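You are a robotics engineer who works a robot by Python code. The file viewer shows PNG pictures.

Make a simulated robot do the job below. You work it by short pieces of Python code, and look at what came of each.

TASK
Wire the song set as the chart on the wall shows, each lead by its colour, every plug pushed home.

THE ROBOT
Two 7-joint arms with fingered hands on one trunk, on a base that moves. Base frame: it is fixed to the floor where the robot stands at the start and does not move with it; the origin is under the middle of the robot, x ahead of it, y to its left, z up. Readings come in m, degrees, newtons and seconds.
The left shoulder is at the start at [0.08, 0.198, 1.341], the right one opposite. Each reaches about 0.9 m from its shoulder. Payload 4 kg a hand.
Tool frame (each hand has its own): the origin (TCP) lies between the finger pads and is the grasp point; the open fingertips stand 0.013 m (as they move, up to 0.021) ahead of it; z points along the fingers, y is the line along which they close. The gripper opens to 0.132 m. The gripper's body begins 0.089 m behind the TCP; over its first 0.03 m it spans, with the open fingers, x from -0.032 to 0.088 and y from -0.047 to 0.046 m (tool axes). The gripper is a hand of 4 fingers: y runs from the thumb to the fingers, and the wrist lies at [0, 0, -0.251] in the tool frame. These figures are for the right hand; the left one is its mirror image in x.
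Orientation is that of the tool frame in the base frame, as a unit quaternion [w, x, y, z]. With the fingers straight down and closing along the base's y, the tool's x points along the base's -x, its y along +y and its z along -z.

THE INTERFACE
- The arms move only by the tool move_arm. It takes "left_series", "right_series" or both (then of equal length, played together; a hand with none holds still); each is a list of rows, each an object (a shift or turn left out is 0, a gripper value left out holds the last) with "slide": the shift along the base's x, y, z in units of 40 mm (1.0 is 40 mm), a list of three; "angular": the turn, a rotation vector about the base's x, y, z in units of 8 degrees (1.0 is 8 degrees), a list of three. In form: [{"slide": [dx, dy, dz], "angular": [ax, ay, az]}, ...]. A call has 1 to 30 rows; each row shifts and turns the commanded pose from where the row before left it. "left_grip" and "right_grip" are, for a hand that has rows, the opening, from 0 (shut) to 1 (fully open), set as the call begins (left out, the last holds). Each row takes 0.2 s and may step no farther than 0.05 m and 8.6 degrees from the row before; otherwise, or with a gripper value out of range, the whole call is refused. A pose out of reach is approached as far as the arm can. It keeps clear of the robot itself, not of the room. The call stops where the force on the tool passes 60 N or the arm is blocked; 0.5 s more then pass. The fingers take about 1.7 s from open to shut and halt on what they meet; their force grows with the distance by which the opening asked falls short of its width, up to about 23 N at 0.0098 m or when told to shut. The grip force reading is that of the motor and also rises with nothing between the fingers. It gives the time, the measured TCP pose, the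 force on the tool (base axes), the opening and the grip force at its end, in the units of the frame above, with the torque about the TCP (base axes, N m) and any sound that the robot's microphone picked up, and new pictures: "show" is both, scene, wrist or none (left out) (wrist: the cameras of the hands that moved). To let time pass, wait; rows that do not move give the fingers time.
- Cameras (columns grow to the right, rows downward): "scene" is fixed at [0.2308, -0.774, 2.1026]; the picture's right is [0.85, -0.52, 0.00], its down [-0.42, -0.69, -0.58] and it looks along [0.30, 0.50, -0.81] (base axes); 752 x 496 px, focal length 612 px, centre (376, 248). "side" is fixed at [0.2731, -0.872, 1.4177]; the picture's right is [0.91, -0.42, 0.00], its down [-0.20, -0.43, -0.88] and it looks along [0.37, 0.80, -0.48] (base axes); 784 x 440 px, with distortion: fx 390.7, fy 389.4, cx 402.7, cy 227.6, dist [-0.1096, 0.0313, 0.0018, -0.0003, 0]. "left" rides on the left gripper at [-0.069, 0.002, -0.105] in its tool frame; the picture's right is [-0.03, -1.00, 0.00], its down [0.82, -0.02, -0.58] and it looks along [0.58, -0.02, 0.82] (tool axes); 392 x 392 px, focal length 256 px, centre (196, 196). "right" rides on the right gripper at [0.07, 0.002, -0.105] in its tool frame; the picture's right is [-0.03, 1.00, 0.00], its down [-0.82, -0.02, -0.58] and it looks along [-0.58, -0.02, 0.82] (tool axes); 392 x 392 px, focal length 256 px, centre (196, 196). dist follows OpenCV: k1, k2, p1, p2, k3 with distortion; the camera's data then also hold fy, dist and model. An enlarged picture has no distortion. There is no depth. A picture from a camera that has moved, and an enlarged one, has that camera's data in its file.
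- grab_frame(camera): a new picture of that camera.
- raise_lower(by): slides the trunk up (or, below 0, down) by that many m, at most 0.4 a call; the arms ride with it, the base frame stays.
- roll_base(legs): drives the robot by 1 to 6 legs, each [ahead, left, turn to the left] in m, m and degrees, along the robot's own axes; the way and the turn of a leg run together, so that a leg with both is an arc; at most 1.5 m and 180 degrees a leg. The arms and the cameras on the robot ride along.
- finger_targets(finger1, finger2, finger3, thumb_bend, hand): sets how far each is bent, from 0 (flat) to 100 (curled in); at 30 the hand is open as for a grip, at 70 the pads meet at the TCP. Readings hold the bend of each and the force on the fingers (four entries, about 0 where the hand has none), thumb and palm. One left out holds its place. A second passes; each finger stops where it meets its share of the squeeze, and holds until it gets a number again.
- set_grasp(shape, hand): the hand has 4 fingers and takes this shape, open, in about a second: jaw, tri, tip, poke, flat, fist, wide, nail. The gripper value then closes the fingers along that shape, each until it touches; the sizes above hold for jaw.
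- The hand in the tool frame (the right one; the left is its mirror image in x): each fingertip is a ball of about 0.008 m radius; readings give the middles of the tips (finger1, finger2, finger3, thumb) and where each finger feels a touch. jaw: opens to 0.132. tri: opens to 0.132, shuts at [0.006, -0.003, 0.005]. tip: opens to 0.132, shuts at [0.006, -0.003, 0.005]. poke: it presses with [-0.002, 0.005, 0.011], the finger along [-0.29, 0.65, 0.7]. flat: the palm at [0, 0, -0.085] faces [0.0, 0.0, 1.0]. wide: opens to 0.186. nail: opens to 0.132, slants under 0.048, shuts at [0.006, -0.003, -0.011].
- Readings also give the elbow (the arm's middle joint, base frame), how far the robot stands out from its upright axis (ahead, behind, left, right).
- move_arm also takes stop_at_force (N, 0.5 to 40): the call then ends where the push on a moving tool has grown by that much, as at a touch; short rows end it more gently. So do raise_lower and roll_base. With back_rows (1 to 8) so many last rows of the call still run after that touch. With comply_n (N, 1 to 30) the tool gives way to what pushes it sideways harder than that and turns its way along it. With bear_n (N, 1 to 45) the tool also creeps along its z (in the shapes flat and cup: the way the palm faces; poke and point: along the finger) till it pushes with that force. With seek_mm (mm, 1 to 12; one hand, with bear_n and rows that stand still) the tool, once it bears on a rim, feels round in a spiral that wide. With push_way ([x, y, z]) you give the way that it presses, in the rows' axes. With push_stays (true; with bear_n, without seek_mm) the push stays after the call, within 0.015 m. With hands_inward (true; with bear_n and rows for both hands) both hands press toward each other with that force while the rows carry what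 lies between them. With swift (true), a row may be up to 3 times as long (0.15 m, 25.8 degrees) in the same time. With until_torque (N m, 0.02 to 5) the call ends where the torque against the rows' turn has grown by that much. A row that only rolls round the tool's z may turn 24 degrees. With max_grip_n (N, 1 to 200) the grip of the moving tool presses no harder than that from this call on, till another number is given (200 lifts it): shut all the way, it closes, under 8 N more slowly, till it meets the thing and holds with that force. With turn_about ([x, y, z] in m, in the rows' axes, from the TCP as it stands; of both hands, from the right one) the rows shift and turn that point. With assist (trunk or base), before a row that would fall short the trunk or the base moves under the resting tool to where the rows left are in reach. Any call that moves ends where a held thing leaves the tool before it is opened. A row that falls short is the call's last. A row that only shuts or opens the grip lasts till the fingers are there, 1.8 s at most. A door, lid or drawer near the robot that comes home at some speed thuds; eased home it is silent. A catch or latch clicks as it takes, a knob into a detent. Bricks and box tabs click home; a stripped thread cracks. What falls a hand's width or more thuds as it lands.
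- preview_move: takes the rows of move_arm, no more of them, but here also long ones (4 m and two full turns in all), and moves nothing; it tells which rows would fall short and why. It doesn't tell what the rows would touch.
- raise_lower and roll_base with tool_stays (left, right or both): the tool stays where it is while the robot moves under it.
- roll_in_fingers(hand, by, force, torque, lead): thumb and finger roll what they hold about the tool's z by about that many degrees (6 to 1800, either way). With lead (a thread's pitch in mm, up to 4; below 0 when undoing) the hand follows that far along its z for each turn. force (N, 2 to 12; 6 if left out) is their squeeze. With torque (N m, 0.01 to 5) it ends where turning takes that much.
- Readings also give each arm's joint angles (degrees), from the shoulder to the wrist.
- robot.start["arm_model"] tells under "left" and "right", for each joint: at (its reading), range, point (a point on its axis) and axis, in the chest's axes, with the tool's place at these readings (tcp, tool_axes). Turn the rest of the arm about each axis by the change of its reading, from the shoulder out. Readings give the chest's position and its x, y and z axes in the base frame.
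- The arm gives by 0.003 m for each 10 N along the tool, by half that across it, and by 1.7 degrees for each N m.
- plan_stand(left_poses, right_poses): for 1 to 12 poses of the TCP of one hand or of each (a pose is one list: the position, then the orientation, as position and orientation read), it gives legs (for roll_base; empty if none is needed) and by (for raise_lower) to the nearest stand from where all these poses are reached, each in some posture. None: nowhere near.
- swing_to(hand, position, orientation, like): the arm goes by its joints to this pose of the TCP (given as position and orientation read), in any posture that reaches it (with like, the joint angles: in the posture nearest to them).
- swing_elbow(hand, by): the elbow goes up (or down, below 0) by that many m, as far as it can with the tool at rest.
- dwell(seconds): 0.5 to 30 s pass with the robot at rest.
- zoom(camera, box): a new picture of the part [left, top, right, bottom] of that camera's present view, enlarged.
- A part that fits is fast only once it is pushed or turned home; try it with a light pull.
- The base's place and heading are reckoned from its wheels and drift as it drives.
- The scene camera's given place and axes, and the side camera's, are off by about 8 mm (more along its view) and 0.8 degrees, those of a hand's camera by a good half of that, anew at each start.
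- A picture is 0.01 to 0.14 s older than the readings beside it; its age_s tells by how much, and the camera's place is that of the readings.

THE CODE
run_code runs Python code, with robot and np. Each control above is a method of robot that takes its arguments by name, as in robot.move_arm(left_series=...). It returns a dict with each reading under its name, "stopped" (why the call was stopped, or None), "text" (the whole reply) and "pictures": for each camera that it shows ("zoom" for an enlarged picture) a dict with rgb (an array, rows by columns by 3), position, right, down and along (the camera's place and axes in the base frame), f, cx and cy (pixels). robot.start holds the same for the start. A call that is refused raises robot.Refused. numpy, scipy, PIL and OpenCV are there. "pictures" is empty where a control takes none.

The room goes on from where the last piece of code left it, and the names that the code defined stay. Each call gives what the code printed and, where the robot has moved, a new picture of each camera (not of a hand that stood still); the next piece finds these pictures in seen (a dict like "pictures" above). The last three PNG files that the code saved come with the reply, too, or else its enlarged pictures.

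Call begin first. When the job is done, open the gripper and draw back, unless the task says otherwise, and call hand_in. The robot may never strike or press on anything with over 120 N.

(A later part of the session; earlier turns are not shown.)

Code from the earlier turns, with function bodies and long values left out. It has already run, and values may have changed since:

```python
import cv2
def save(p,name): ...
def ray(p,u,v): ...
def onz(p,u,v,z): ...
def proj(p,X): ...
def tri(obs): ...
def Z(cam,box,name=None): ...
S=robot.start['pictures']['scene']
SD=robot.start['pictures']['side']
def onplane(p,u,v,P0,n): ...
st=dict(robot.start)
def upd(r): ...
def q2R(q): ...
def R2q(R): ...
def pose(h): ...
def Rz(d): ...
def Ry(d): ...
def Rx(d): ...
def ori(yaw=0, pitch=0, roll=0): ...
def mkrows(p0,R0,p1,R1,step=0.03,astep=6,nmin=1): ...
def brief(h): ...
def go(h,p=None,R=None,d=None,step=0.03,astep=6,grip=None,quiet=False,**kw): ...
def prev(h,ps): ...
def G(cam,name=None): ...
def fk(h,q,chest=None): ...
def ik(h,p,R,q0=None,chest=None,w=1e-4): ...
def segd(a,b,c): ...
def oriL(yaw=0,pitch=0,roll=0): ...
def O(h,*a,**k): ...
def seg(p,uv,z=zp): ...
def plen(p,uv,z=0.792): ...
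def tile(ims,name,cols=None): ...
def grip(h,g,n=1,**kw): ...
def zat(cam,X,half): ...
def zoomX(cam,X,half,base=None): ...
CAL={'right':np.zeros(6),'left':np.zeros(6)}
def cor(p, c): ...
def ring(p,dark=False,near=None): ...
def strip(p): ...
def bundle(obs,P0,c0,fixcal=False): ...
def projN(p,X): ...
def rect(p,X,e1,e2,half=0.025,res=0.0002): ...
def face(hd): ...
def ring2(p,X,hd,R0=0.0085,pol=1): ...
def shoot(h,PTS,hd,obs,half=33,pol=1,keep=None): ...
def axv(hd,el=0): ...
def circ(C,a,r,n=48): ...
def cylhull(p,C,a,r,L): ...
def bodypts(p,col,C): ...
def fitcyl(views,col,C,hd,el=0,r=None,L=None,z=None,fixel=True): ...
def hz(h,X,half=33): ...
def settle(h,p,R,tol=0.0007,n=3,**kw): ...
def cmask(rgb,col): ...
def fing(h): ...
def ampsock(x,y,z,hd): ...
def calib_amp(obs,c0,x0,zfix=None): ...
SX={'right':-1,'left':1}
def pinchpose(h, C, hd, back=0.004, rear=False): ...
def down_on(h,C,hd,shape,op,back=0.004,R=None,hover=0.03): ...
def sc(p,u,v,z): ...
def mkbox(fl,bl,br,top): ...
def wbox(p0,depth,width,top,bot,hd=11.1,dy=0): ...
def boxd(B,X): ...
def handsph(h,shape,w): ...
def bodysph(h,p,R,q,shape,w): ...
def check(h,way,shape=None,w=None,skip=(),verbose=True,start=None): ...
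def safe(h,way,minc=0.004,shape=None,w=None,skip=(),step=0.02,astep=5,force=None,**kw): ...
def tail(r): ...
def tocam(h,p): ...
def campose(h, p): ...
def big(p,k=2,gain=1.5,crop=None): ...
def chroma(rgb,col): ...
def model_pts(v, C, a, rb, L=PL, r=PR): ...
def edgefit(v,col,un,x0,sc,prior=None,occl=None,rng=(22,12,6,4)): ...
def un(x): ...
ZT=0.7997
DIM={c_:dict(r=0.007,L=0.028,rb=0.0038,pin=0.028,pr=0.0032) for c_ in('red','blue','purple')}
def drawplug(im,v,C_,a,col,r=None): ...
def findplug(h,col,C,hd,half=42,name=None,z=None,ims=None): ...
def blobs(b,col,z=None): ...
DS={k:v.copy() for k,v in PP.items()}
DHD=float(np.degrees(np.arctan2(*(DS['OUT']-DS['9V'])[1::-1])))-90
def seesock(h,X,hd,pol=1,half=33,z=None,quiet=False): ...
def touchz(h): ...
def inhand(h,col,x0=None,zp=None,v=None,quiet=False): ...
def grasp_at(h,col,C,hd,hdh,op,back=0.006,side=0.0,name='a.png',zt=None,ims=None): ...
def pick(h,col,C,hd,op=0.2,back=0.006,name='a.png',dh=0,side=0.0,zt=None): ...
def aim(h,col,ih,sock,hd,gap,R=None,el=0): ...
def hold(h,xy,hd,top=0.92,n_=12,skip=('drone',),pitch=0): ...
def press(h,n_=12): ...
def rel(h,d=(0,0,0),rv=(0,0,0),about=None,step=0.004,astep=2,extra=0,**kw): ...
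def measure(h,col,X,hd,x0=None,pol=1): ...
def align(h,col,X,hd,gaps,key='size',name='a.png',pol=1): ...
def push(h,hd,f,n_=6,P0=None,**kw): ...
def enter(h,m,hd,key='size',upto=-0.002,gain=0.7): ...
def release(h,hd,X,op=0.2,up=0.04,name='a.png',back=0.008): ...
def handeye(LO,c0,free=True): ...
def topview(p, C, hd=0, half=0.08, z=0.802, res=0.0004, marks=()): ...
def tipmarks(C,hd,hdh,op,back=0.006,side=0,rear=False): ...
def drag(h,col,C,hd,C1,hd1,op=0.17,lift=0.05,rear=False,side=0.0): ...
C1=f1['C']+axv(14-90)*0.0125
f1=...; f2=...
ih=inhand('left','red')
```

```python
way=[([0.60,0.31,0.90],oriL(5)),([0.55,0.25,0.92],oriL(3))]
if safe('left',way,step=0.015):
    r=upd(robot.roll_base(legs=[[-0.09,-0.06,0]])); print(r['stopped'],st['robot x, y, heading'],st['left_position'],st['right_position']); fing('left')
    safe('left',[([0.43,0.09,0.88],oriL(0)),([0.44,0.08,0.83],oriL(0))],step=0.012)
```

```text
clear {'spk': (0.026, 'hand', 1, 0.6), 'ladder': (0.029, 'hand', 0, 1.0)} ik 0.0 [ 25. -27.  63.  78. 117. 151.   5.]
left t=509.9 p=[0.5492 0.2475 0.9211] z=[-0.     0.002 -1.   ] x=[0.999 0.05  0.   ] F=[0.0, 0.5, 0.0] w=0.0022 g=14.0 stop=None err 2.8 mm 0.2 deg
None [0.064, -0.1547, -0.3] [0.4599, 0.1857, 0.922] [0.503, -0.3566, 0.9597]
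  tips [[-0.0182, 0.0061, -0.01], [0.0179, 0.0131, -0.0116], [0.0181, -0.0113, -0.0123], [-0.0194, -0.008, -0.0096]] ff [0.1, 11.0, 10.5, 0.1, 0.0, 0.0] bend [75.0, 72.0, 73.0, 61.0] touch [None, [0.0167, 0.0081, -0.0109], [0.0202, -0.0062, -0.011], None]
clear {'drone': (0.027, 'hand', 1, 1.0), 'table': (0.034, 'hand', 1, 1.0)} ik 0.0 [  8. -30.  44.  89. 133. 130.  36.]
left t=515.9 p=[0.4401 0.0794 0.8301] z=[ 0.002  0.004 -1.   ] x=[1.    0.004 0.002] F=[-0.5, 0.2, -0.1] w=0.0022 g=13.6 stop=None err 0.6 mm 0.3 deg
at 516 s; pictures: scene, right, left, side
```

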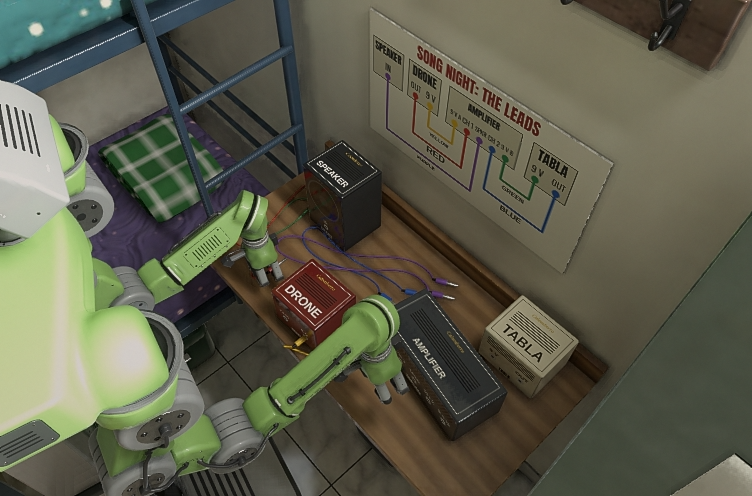

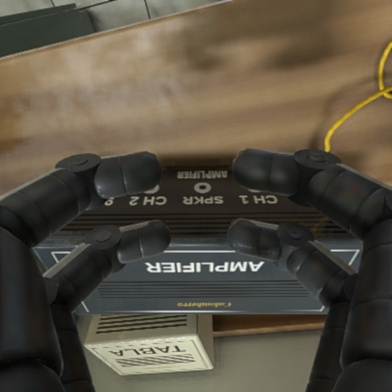

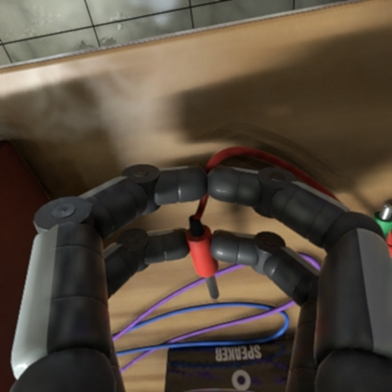

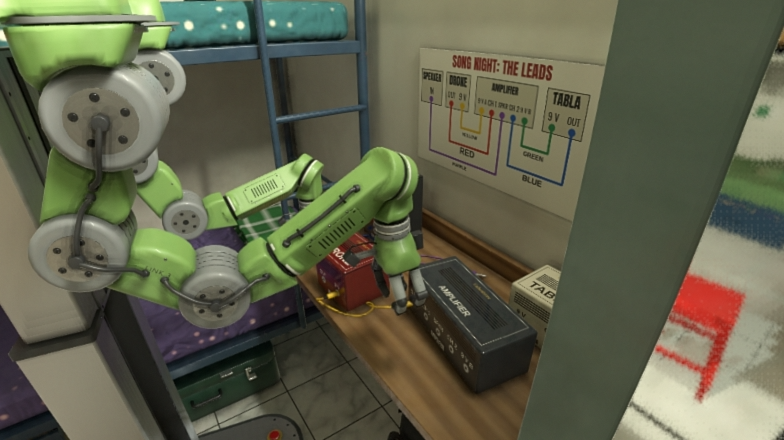

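```python
def putdown(h,op=0.22,up=0.05,zt=None):
    zt=ZT if zt is None else zt
    P,R=pose(h); go(h,[P[0],P[1],zt-0.002],R,step=0.003,stop_at_force=3)
    grip(h,op,n=4,max_grip_n=200); rel(h,[0,0,up],step=0.008,stop_at_force=4); print(brief(h))
if safe('left',[([0.405,0.085,0.812],oriL(0)),([0.45,0.082,0.806],oriL(0))],step=0.008,skip=('table',)):
    putdown('left'); grip('left',0.45,n=2)
    b=cor(G('left'),CAL['left']); rl=blobs(b,'red')
```

```text
clear {'drone': (0.027, 'hand', 1, 1.0)} ik 0.0 [  8. -24.  35.  91. 135. 127.  37.]
left t=518.9 p=[0.4501 0.082  0.806 ] z=[-0.004 -0.002 -1.   ] x=[ 1.     0.004 -0.004] F=[0.4, -0.8, -0.9] w=0.0022 g=14.3 stop=None err 0.1 mm 0.3 deg
left t=519.9 p=[0.4503 0.0823 0.798 ] z=[-0.004 -0.002 -1.   ] x=[ 1.     0.004 -0.004] F=[-0.6, 0.0, 1.4] w=0.0022 g=13.8 stop=None err 0.5 mm 0.0 deg
left t=524.9 p=[0.4502 0.0825 0.8459] z=[-0.004 -0.002 -1.   ] x=[ 1.     0.004 -0.004] F=[0.0, -0.2, 0.0] w=0.029 g=0.0 stop=None
red [ 0.4531 -0.0335  0.8067] 154 3161
red [0.4295 0.1068 0.8067] 83 444
red [0.4751 0.0847 0.8067] -173 644
at 526 s; pictures: scene, left, side
```

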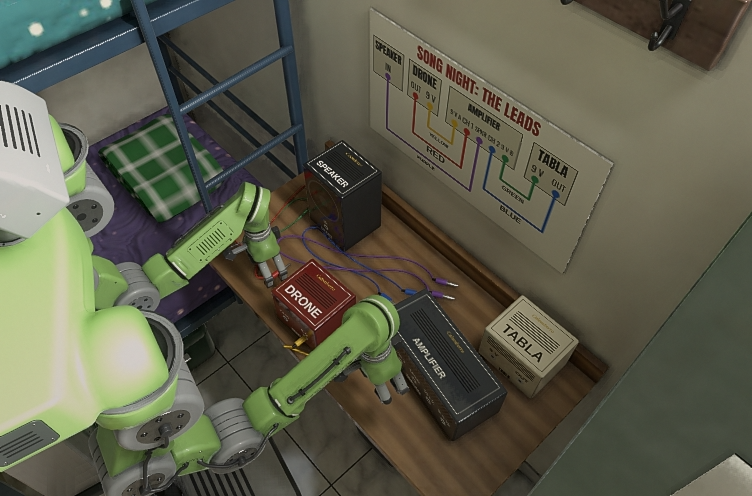

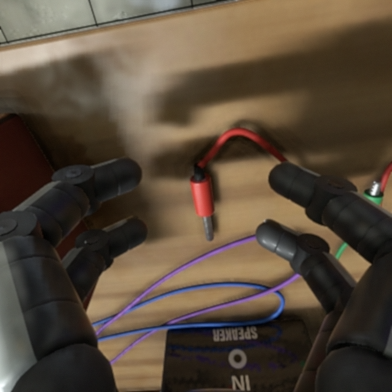

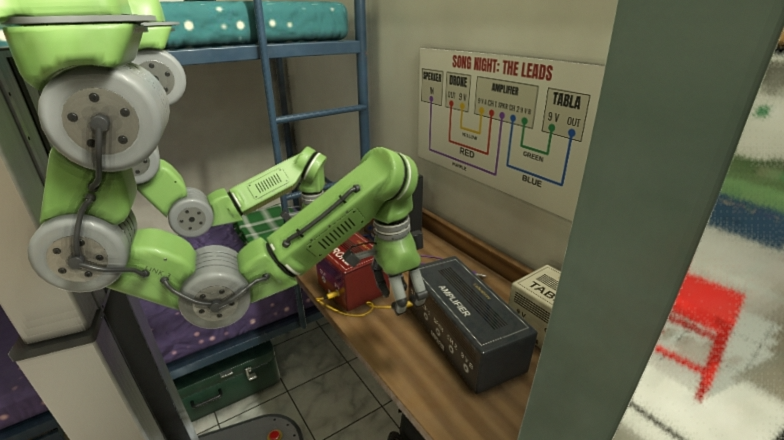

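```python
grip('left',0.225,n=2)
if safe('left',[([0.45,0.10,0.91],oriL(5)),([0.47,0.21,0.92],oriL(10))]):
    r=upd(robot.roll_base(legs=[[0.09,0.06,0]])); print(r['stopped'],st['robot x, y, heading'],st['left_position'],st['right_position'])
    if safe('left',[([0.60,0.31,0.91],oriL(10)),([0.675,0.31,0.88],oriL(10))]):
        b=cor(G('left'),CAL['left']); rl=blobs(b,'red')
        ims=[]; f1=findplug('left','red',[0.722,0.315],10,ims=ims,half=40)
        v=hz('left',[0.69,0.31,0.80],90)
        tile(ims+[topview(v,f1['C'],14,marks=tipmarks(f1['C'],f1['hd'],f1['hd'],0.22))],'a.png')
```

```text
clear {'drone': (0.023, 'hand', 0, 0.25)} ik 0.0 [ 28. -18.  54.  80. 112. 157.   5.]
left t=530.2 p=[0.4694 0.2113 0.9179] z=[ 0.  0. -1.] x=[0.984 0.177 0.   ] F=[0.2, 0.2, 0.1] w=0.0315 g=0.0 stop=None err 2.5 mm 0.2 deg
None [0.1567, -0.0998, -0.2] [0.5609, 0.2721, 0.9163] [0.597, -0.2962, 0.9594]
clear {'spk': (0.02, 'hand', 0, 0.33), 'ladder': (0.02, 'hand', 0, 1.0)} ik 0.0 [ 26.   7.  47.  47. 136. 125.  30.]
left t=535.2 p=[0.6748 0.3102 0.8805] z=[-0.002  0.004 -1.   ] x=[ 0.986  0.167 -0.002] F=[-0.6, -0.8, 0.0] w=0.0315 g=0.1 stop=None err 0.6 mm 0.4 deg
red [0.6033 0.2814 0.8067] -147 350
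red [0.7205 0.3083 0.8067] -167 408
red C [0.7188 0.3084 0.8067] hd 8.6 rms 0.151
at 535 s; pictures: scene, right, left, side, a.png
```

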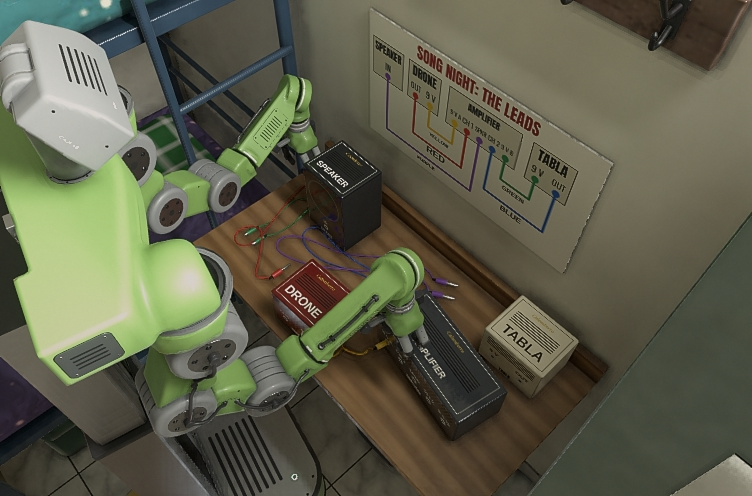

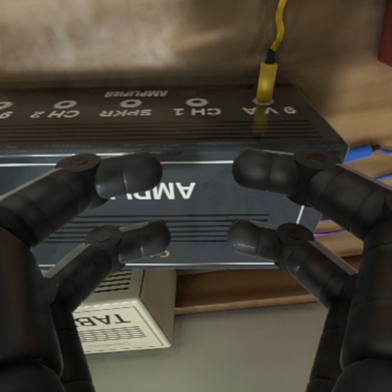

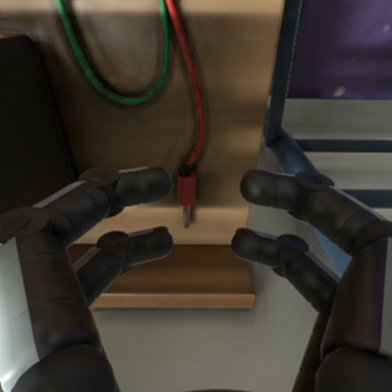

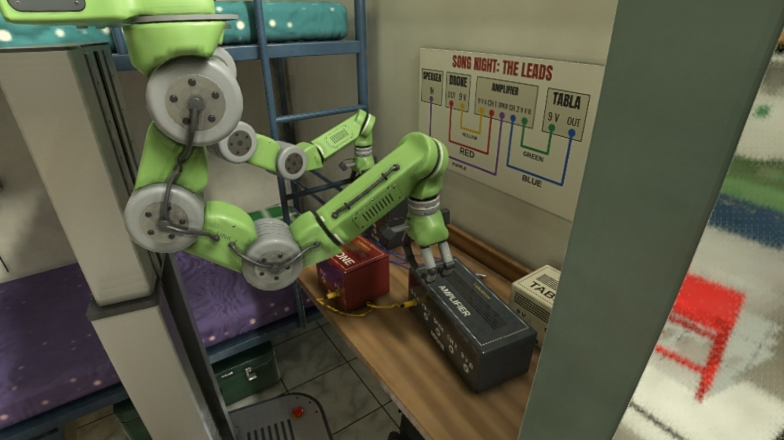

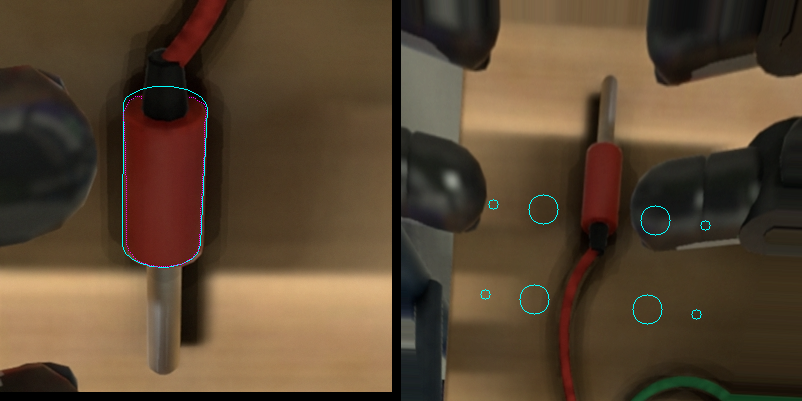

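```python
def inhand(h,col,x0=None,zp=None,v=None,quiet=False,wz=None):
    sx=SX[h]; D=DIM[col]; xp=sx*0.018; zp=touchz(h)+0.0006 if zp is None else zp
    if v is None:
        P,R=pose(h); v=hz(h,P+R@[xp+sx*(0.014 if D['pin']<0.02 else 0.022),0,zp],50)
    t=tocam(h,v); tips=np.array(st[h+'_fingertips'])[1:3]
    def occl(Pm,p):
        o=np.zeros(len(p),bool)
        for T in tips:
            for k in np.linspace(0,1,4):
                c_=T+k*np.array([0,np.sign(T[1])*0.02,-0.01]); o|=np.linalg.norm(p-proj(t,c_),axis=1)<0.0096*t['f']/np.linalg.norm(c_-t['position'])
        return o
    def un(x):
        a=np.array([sx,x[2],x[3]]); a/=np.linalg.norm(a); return np.array([xp,x[0],x[4]])+a*x[1],a,x[5],D['L']+2*x[6]*0.5,D['r']+x[6]
    pri=lambda x:[(x[4]-zp)/0.001*0.12,(x[3])/0.05*0.02,(x[2])/0.1*0.02,x[6]/0.0001*0.05]
    best=None
    for s0,y0 in ([(0.002,0),(0.007,0.08),(0.007,-0.08)] if x0 is None else [(x0[1],x0[2])]):
      for rb in (0.0038,D['r']):
        xi=np.r_[tips[:,1].mean(),s0,y0,0,zp,rb,0] if x0 is None else np.r_[x0[:5],rb,0]
        x,im,med,cnt=edgefit(t,col,un,xi,[1e-3,1e-3,.03,.03,1e-3,1e-3,1e-4],prior=pri,occl=occl)
        score=med+0.02*min(abs(x[5]-0.0038),abs(x[5]-D['r']+0.0002))*1000+0.002*(60-sum(cnt))
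        if best is None or score<best[0]: best=(score,x,im,med,cnt)
    _,x,im,med,cnt=best; C_,a=un(x)[:2]
    if not quiet: print('in hand y,s,z mm',(x[[0,1,4]]*1000).round(1),'touch z',round(zp*1000,1),'yaw/pitch',np.degrees(x[2:4]).round(1),'rb',round(x[5]*1000,1),'dr',round(x[6]*1000,2),'med',round(med,3),cnt)
    return dict(C=C_,a=a,im=im,x=x,v=v)
ih=pick('left','red',f1['C'],f1['hd'],op=0.225,dh=2,back=0.005)
```

```text
clear {'spk': (0.012, 'hand', 1, 1.0)} ik 0.0 [ 24.  20.  22.  48. 145. 109.  42.]
red C [0.7186 0.309  0.8067] hd 8.3 rms 0.197
left t=542.1 p=[0.6972 0.3058 0.7976] z=[-0.     0.002 -1.   ] x=[0.983 0.181 0.   ] F=[-1.2, -0.1, 2.9] w=0.0315 g=0.0 stop=None
  tips [[-0.0178, 0.0223, -0.0108], [0.0181, 0.0227, -0.0106], [0.0182, -0.0227, -0.0106], [-0.0186, -0.0228, -0.0108]] ff [1.1, 0.6, 1.2, 0.0, 0.1, 0.1] bend [66.0, 66.0, 66.0, 51.0] touch [[-0.0194, 0.0186, -0.0026], [0.0179, 0.0182, -0.0028], [0.0172, -0.0174, -0.003], None]
  tips [[-0.0175, 0.0045, -0.0114], [0.0176, 0.0139, -0.0111], [0.0176, -0.0113, -0.0109], [-0.0175, -0.0092, -0.0114]] ff [1.5, 5.2, 4.6, 0.0, 0.5, 0.0] bend [76.0, 72.0, 73.0, 60.0] touch [[-0.0177, 0.0047, -0.0027], [0.0177, 0.0076, -0.0104], [0.0189, -0.0064, -0.0119], [-0.0197, -0.0076, -0.0034]]
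in hand y,s,z mm [  0.1   3.2 -10.6] touch z -10.6 yaw/pitch [-3.3  0.8] rb 3.8 dr -0.49 med 0.037 [21, 11, 17]
left t=547.3 p=[0.6961 0.3042 0.8159] z=[-0.002  0.002 -1.   ] x=[ 0.983  0.181 -0.002] F=[-0.5, -0.2, -0.3] w=0.0022 g=13.9 stop=None
  tips [[-0.0177, 0.0052, -0.0103], [0.0174, 0.0127, -0.0109], [0.0185, -0.0112, -0.0109], [-0.019, -0.0089, -0.0091]] ff [0.0, 12.5, 12.4, 0.1, 0.0, 0.0] bend [76.0, 72.0, 73.0, 60.0] touch [None, [0.0183, 0.008, -0.0108], [0.019, -0.0059, -0.0101], None]
in hand y,s,z mm [-0.   4.3 -9.7] touch z -9.9 yaw/pitch [-2.3 -1.3] rb 3.8 dr -0.48 med 0.031 [21, 9, 17]
at 547 s; pictures: scene, left, side, a.png
```

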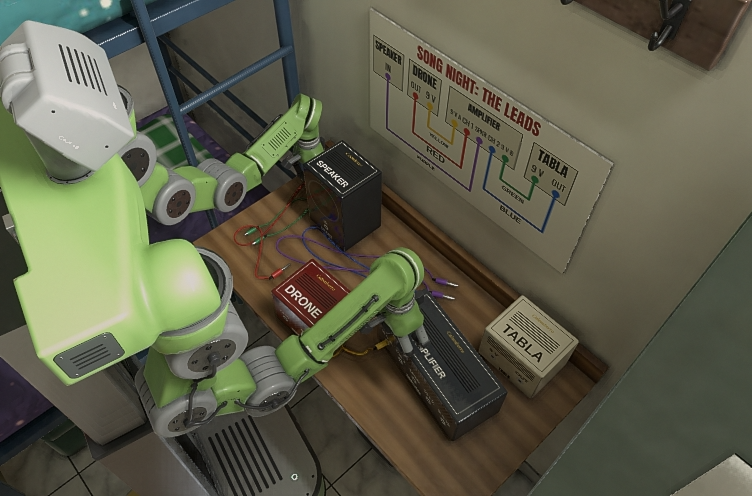

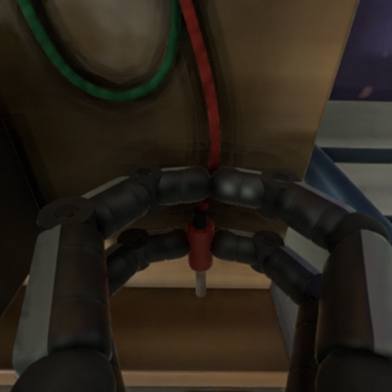

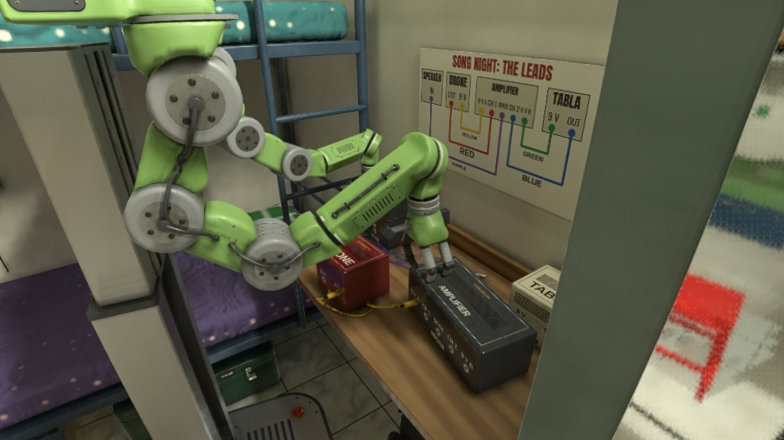

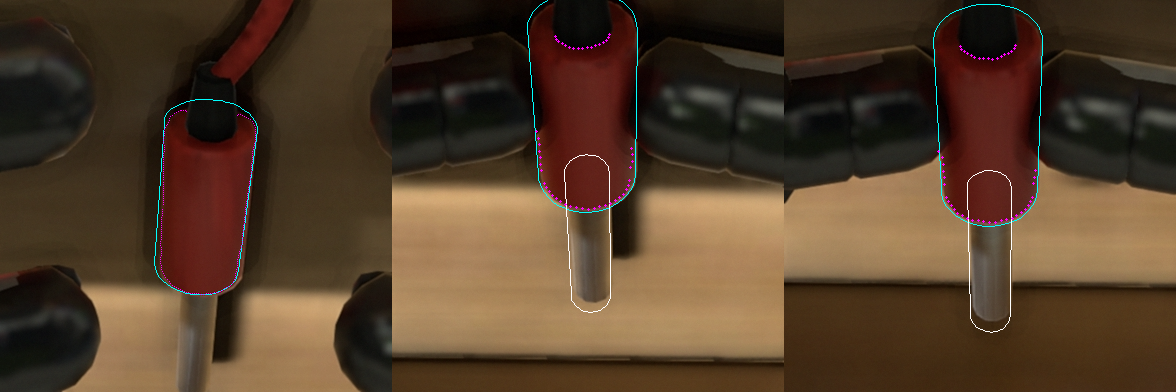

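```python
if safe('left',[([0.67,0.305,0.88],oriL(10)),([0.58,0.29,0.94],oriL(10))],step=0.015):
    r=upd(robot.roll_base(legs=[[-0.06,-0.08,0]])); print(r['stopped'],st['robot x, y, heading'],st['left_position'],st['right_position'])
    if safe('left',[([0.50,0.11,0.96],oriL(12))],step=0.015):
        r=upd(robot.roll_base(legs=[[-0.11,0.02,0]])); print(r['stopped'],st['robot x, y, heading'],st['left_position'],st['right_position']); fing('left')
        p1,R1=aim('left','red',ih,DS['OUT'],DHD,0.025,R=oriL(DHD))
        safe('left',[([0.34,0.03,0.92],oriL(12)),(p1+[0,0.02,0.03],R1),(p1,R1)],step=0.015)
```

```text
clear {'spk': (0.022, 'hand', 0, 0.25)} ik 0.0 [ 29. -14.  58.  73. 110. 160.   1.]
left t=550.8 p=[0.5784 0.2919 0.9398] z=[ 0.002 -0.004 -1.   ] x=[0.985 0.175 0.002] F=[0.0, 0.9, -0.8] w=0.0022 g=13.8 stop=None err 2.5 mm 0.3 deg
None [0.0935, -0.1733, -0.5] [0.5158, 0.2069, 0.9414] [0.5311, -0.3813, 0.9594]
clear {} ik 0.0 [ 16. -33.  77.  71. 114. 155.  20.]
left t=556.3 p=[0.5023 0.1137 0.958 ] z=[-0.004 -0.004 -1.   ] x=[ 0.978  0.209 -0.004] F=[-0.3, -0.2, -1.0] w=0.0021 g=14.4 stop=None err 4.8 mm 0.3 deg
None [-0.0168, -0.1545, -0.3] [0.3883, 0.1341, 0.9581] [0.4202, -0.3585, 0.9603]
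  tips [[-0.0177, 0.0052, -0.0103], [0.0174, 0.0127, -0.0109], [0.0185, -0.0112, -0.0109], [-0.019, -0.0089, -0.0091]] ff [0.0, 12.4, 12.4, 0.0, 0.0, 0.0] bend [76.0, 72.0, 73.0, 60.0] touch [None, [0.0179, 0.0074, -0.0111], [0.0185, -0.006, -0.0096], None]
clear {} ik 0.0 [-24. -26.  40.  89. 133. 131.  79.]
left t=564.7 p=[ 0.3362 -0.0867  0.8335] z=[-0.023 -0.006 -1.   ] x=[ 0.98   0.199 -0.024] F=[-0.1, -0.4, -0.4] w=0.0021 g=14.0 stop=None err 2.2 mm 0.2 deg
at 565 s; pictures: scene, right, left, side
```

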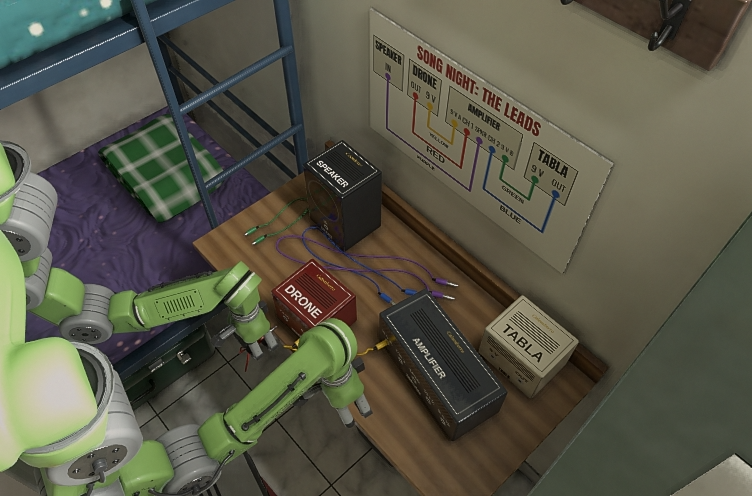

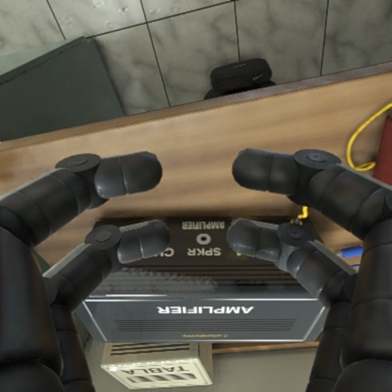

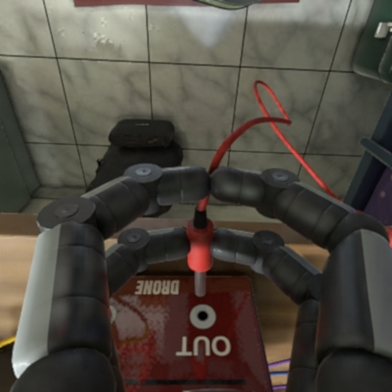

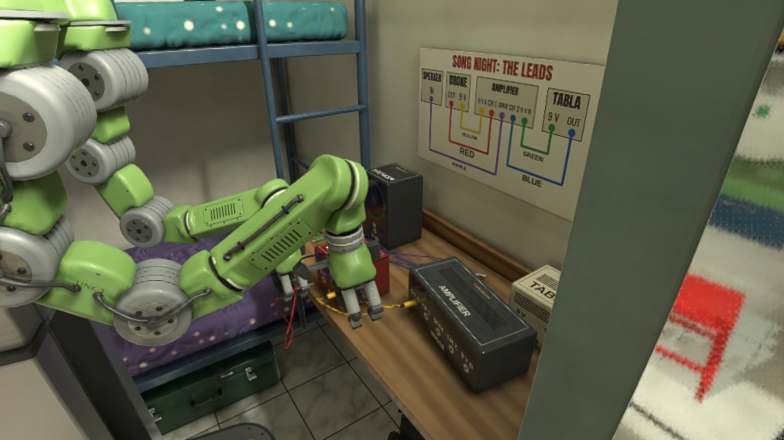

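```python
Z('scene',[170,210,340,390],'a.png'); Z('side',[230,210,380,370],'b.png'); tile([big(Z('left',[240,60,392,260]),1.5,1.5)],'c.png')
```

```text
at 568 s; pictures: a.png, b.png, c.png
```

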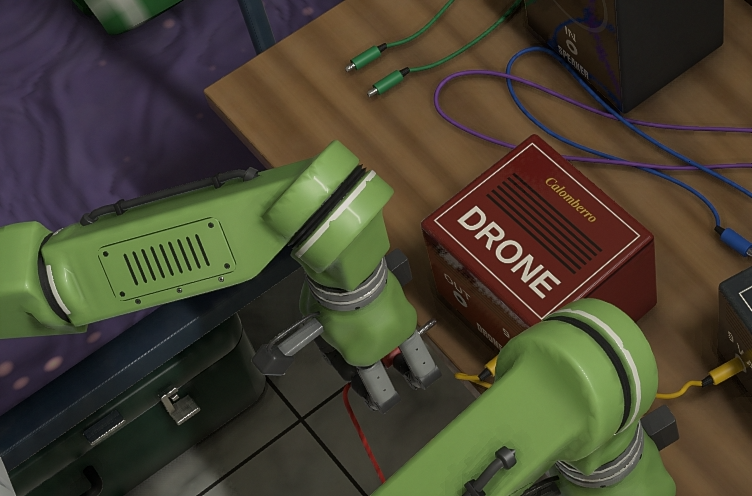

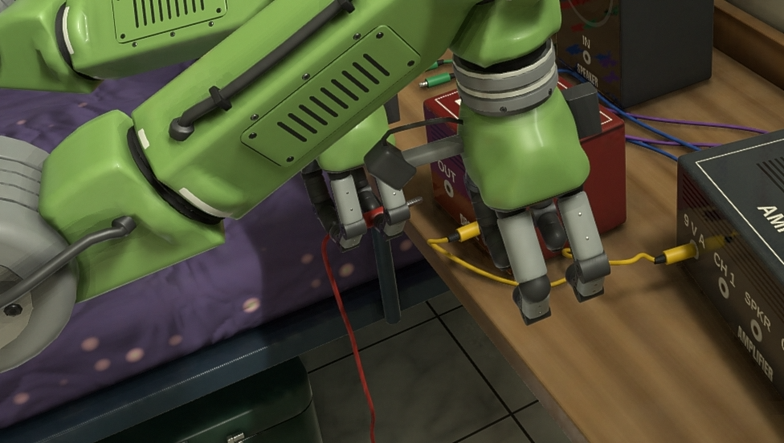

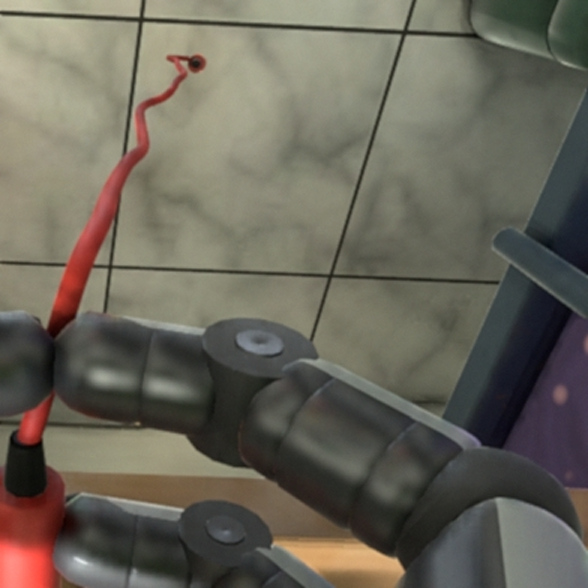

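```python
safe('left',[([0.315,-0.06,0.90],oriL(10,5))],step=0.012)
way=[([0.33,-0.52,0.93],ori(-30,0)),([0.22,-0.64,0.93],ori(-100,0)),([0.14,-0.68,0.95],ori(-165,10))]
if safe('right',way,astep=8):
    b=cor(G('right'),CAL['right']); im=big(b,2,1.2)
    for x_ in(-0.3,-0.45,-0.6):
        cv2.polylines(im,[np.round(np.c_[projN(b,np.array([[x_,-0.45,0],[x_,0.12,0]]))]*2).astype(np.int32)],False,(0,255,255),2)
    tile([im],'a.png')
print(st['right_joint angles'])
```

```text
clear {} ik 0.0 [-24. -35.  43. 108. 119. 145.  65.]
left t=572.1 p=[ 0.3135 -0.0587  0.8998] z=[ 0.081  0.013 -0.997] x=[0.982 0.169 0.082] F=[0.0, -0.8, -0.4] w=0.002 g=13.7 stop=None err 2.0 mm 0.4 deg
clear {} ik 0.0 [ 68. -30.  69.  78.  96. 162. 108.]
right t=579.9 p=[ 0.137  -0.6794  0.9497] z=[-0.171 -0.047 -0.984] x=[ 0.95   0.257 -0.177] F=[0.0, 0.8, -0.7] w=0.0274 g=0.0 stop=None err 3.1 mm 0.2 deg
[69.0, -31.2, 68.1, 77.5, 104.2, 153.5, 116.2]
at 580 s; pictures: scene, right, left, side, a.png
```

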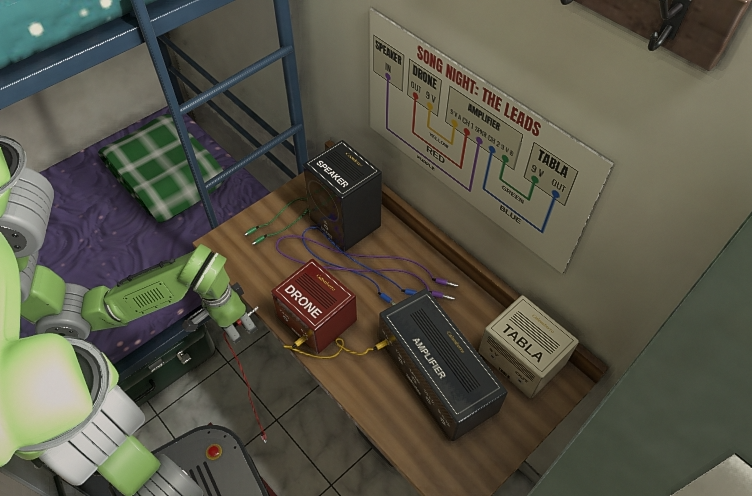

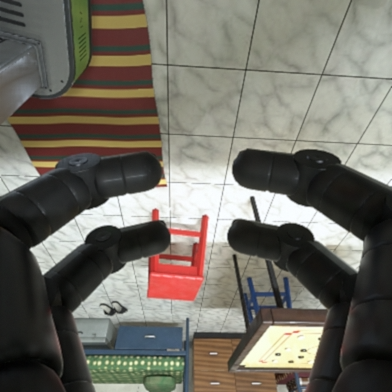

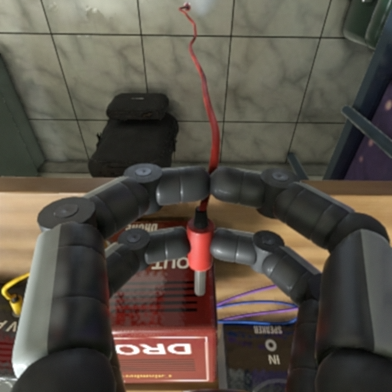

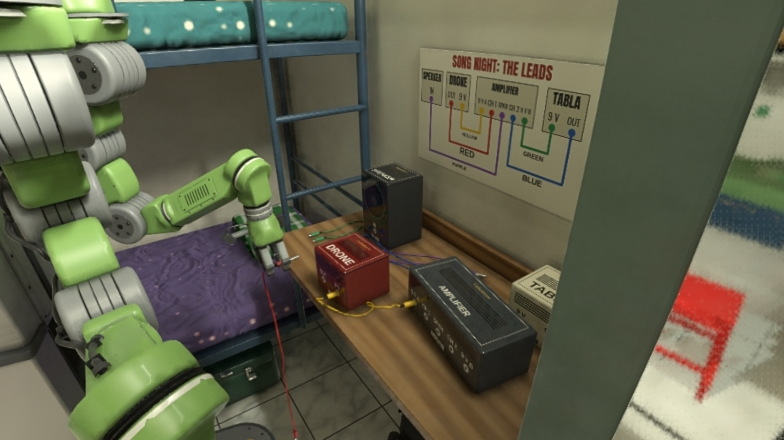

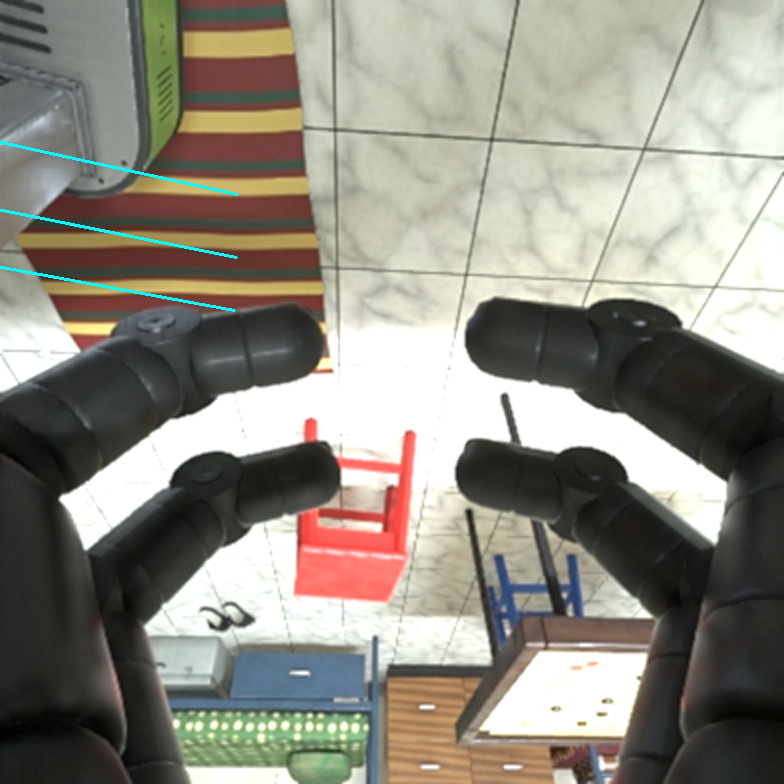

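```python
safe('right',[([0.22,-0.64,0.93],ori(-100,0)),([0.30,-0.57,0.95],ori(-60,0))],astep=8)
r=upd(robot.roll_base(legs=[[-0.20,-0.12,0]])); print(r['stopped'],st['robot x, y, heading'],st['left_position'],st['right_position']); fing('left')
way=[([0.25,-0.17,0.98],oriL(-5,25)),([0.33,-0.17,1.12],oriL(-10,55)),([0.35,-0.17,1.32],oriL(-10,85)),([0.35,-0.17,1.56],oriL(-10,120))]
check('left',way); prev('left',way)
```

```text
clear {} ik 0.0 [ 41. -34.  69.  81. 115. 154.  43.]
right t=586.7 p=[ 0.2978 -0.5699  0.9501] z=[ 0.001  0.002 -1.   ] x=[-0.498  0.867  0.001] F=[0.0, 0.5, 0.5] w=0.0274 g=0.1 stop=None err 2.2 mm 0.2 deg
None [-0.2218, -0.2746, -0.4] [0.1116, -0.179, 0.8997] [0.0948, -0.6881, 0.9497]
  tips [[-0.0177, 0.0052, -0.0103], [0.0174, 0.0127, -0.0109], [0.0185, -0.0112, -0.0109], [-0.019, -0.0089, -0.0091]] ff [0.0, 12.3, 12.1, 0.0, 0.0, 0.1] bend [76.0, 72.0, 73.0, 60.0] touch [None, [0.018, 0.0076, -0.0096], [0.019, -0.0065, -0.0099], None]
clear {} ik 0.0 [-11.  18.  41. 116. 161.  63.  73.]
every row is in reach
left fingertips at the last pose, as now bent (base frame): [[0.348, -0.176, 1.54], [0.328, -0.181, 1.57], [0.332, -0.157, 1.57], [0.351, -0.162, 1.539]]
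at 590 s; pictures: scene, right, left, side
```

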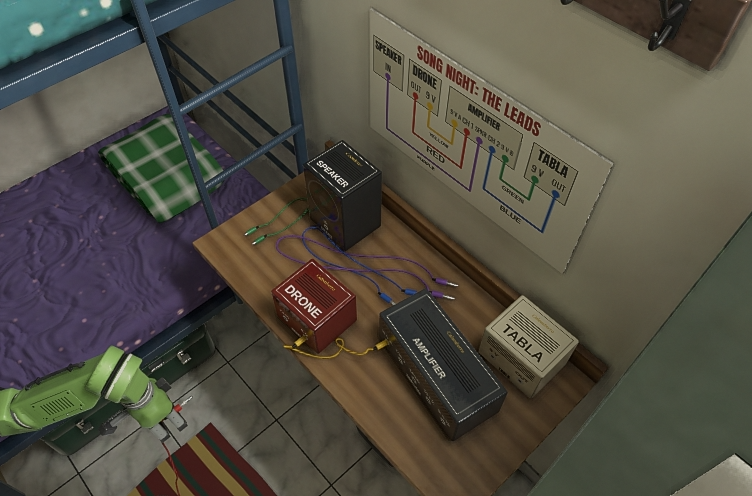

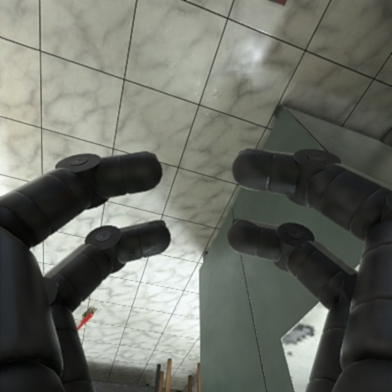

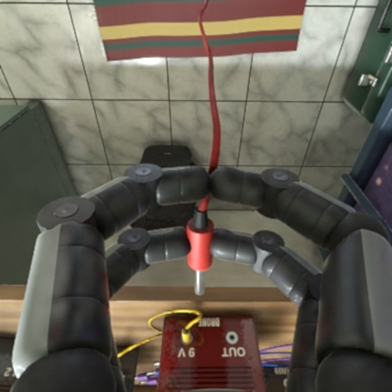

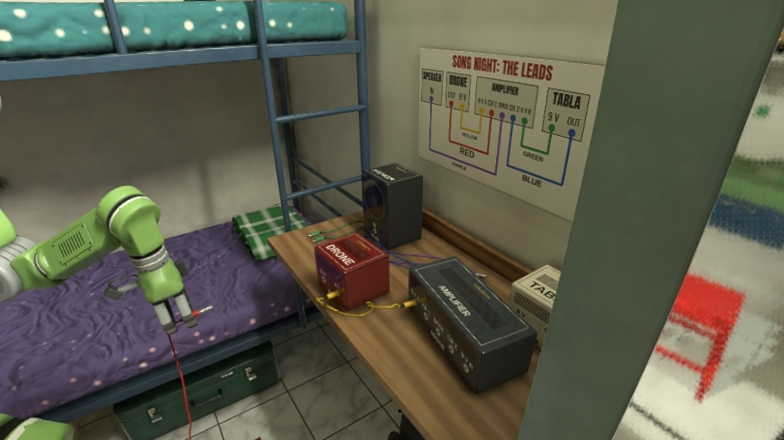

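```python
way=[([0.24,-0.22,0.98],oriL(-10,25)),([0.32,-0.26,1.12],oriL(-20,55)),([0.34,-0.27,1.32],oriL(-20,85)),([0.34,-0.27,1.57],oriL(-20,120))]
safe('left',way,step=0.014,astep=3); fing('left'); upd(robot.dwell(seconds=3))
```

```text
clear {} ik 0.0 [-23.  22.  39. 112. 159.  62.  74.]
left t=606.9 p=[ 0.3404 -0.2703  1.57  ] z=[ 0.817 -0.293  0.497] x=[-0.469  0.165  0.868] F=[0.1, 0.5, -0.2] w=0.0019 g=14.2 stop=None err 0.5 mm 0.4 deg
  tips [[-0.0178, 0.0046, -0.0112], [0.0174, 0.0127, -0.0109], [0.0185, -0.0112, -0.0109], [-0.019, -0.0089, -0.0091]] ff [0.0, 12.2, 12.1, 0.0, 0.0, 0.0] bend [76.0, 73.0, 73.0, 60.0] touch [None, [0.0174, 0.0082, -0.0099], [0.0196, -0.0063, -0.0095], None]
at 610 s; pictures: scene, left, side
```

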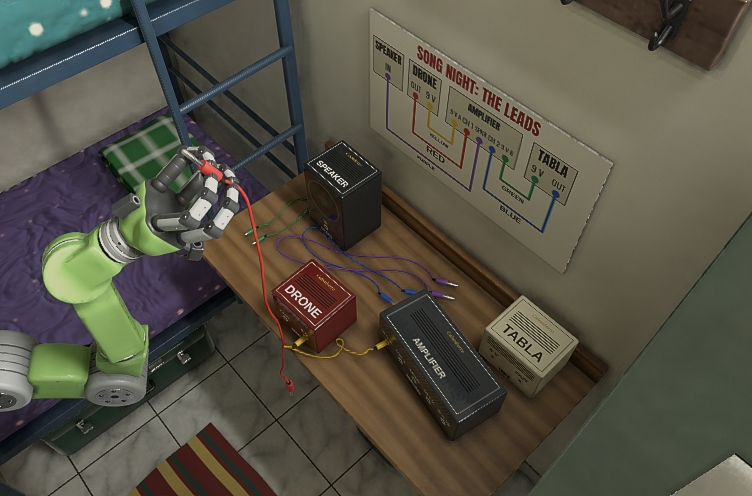

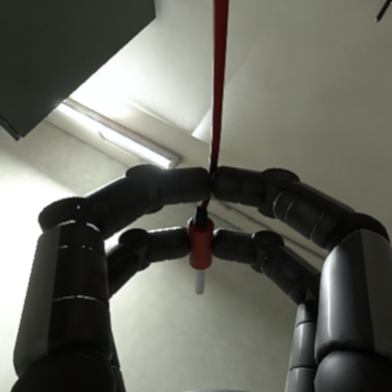

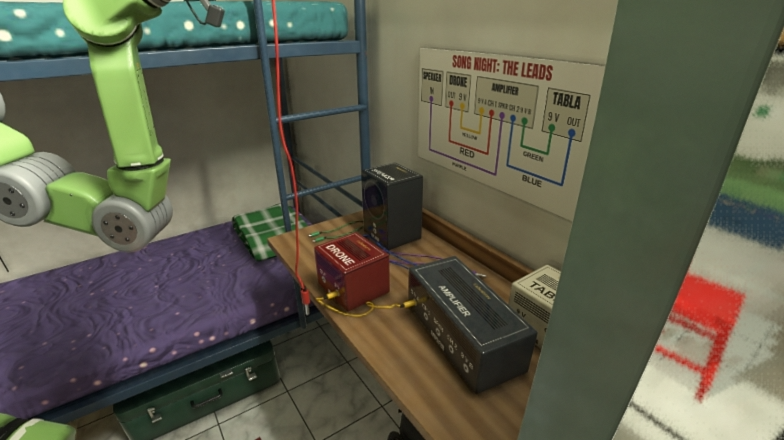

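```python
ih=inhand('left','red'); 
g=cv2.cvtColor(ih['v']['rgb'].astype(np.uint8),cv2.COLOR_RGB2GRAY).astype(float)
s1=Z('scene',[250,350,340,410]); s2=Z('side',[260,275,360,330]); tile([ih['im']],'a.png'); tile([s1,s2],'b.png')
print(tri([(S,291,394),(SD,307,314)]))
```

```text
in hand y,s,z mm [-1.1 24.6 -8.7] touch z -9.2 yaw/pitch [-2.4 24.4] rb 7.2 dr -0.6 med 0.064 [21, 26, 0]
(array([ 0.3431, -0.2624,  0.9063]), [0.0053, 0.0053])
at 615 s; pictures: a.png, b.png
```

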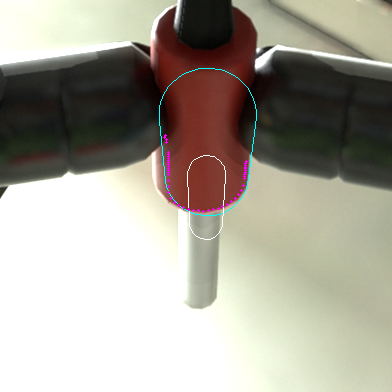

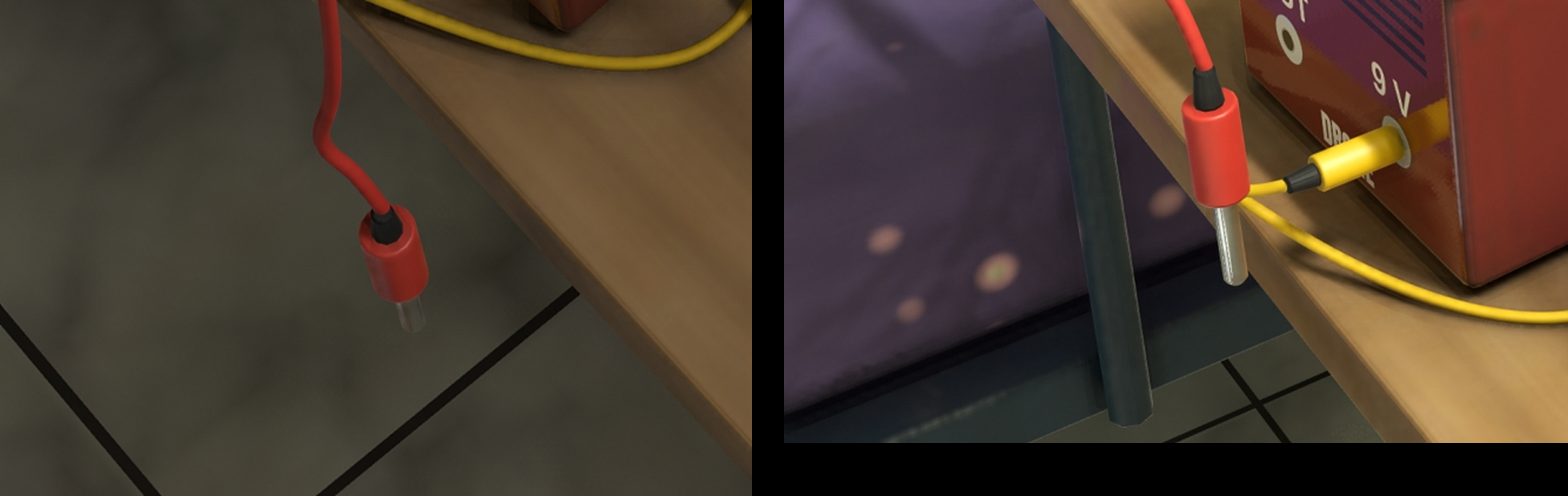

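```python
r=upd(robot.roll_base(legs=[[0.15,0,0]])); print(r['stopped'],st['robot x, y, heading'],st['left_position'],st['right_position'])
way=[([0.505,-0.46,1.52],oriL(-40,105))]
safe('left',way,step=0.008,astep=2); upd(robot.dwell(seconds=6))
def redtip():
    out=[]
    for cam,X in(('scene',None),('side',None)):
        P=pose('left')[0]; z=zat(cam,[P[0],P[1],0.86],40); out.append(z)
    return out
zs=redtip(); tile(zs,'a.png')
```

```text
None [-0.0727, -0.2754, -0.9] [0.4942, -0.2734, 1.5712] [0.2417, -0.6948, 0.9488]
clear {} ik 0.0008 [-35.  58. -12. 124. 163.  76.  68.]
left t=626.0 p=[ 0.5005 -0.4617  1.5215] z=[ 0.739 -0.622  0.26 ] x=[-0.201  0.166  0.966] F=[-0.9, -0.7, -1.0] w=0.0015 g=13.6 stop=None err 5.0 mm 0.2 deg
at 632 s; pictures: scene, right, left, side, a.png
```

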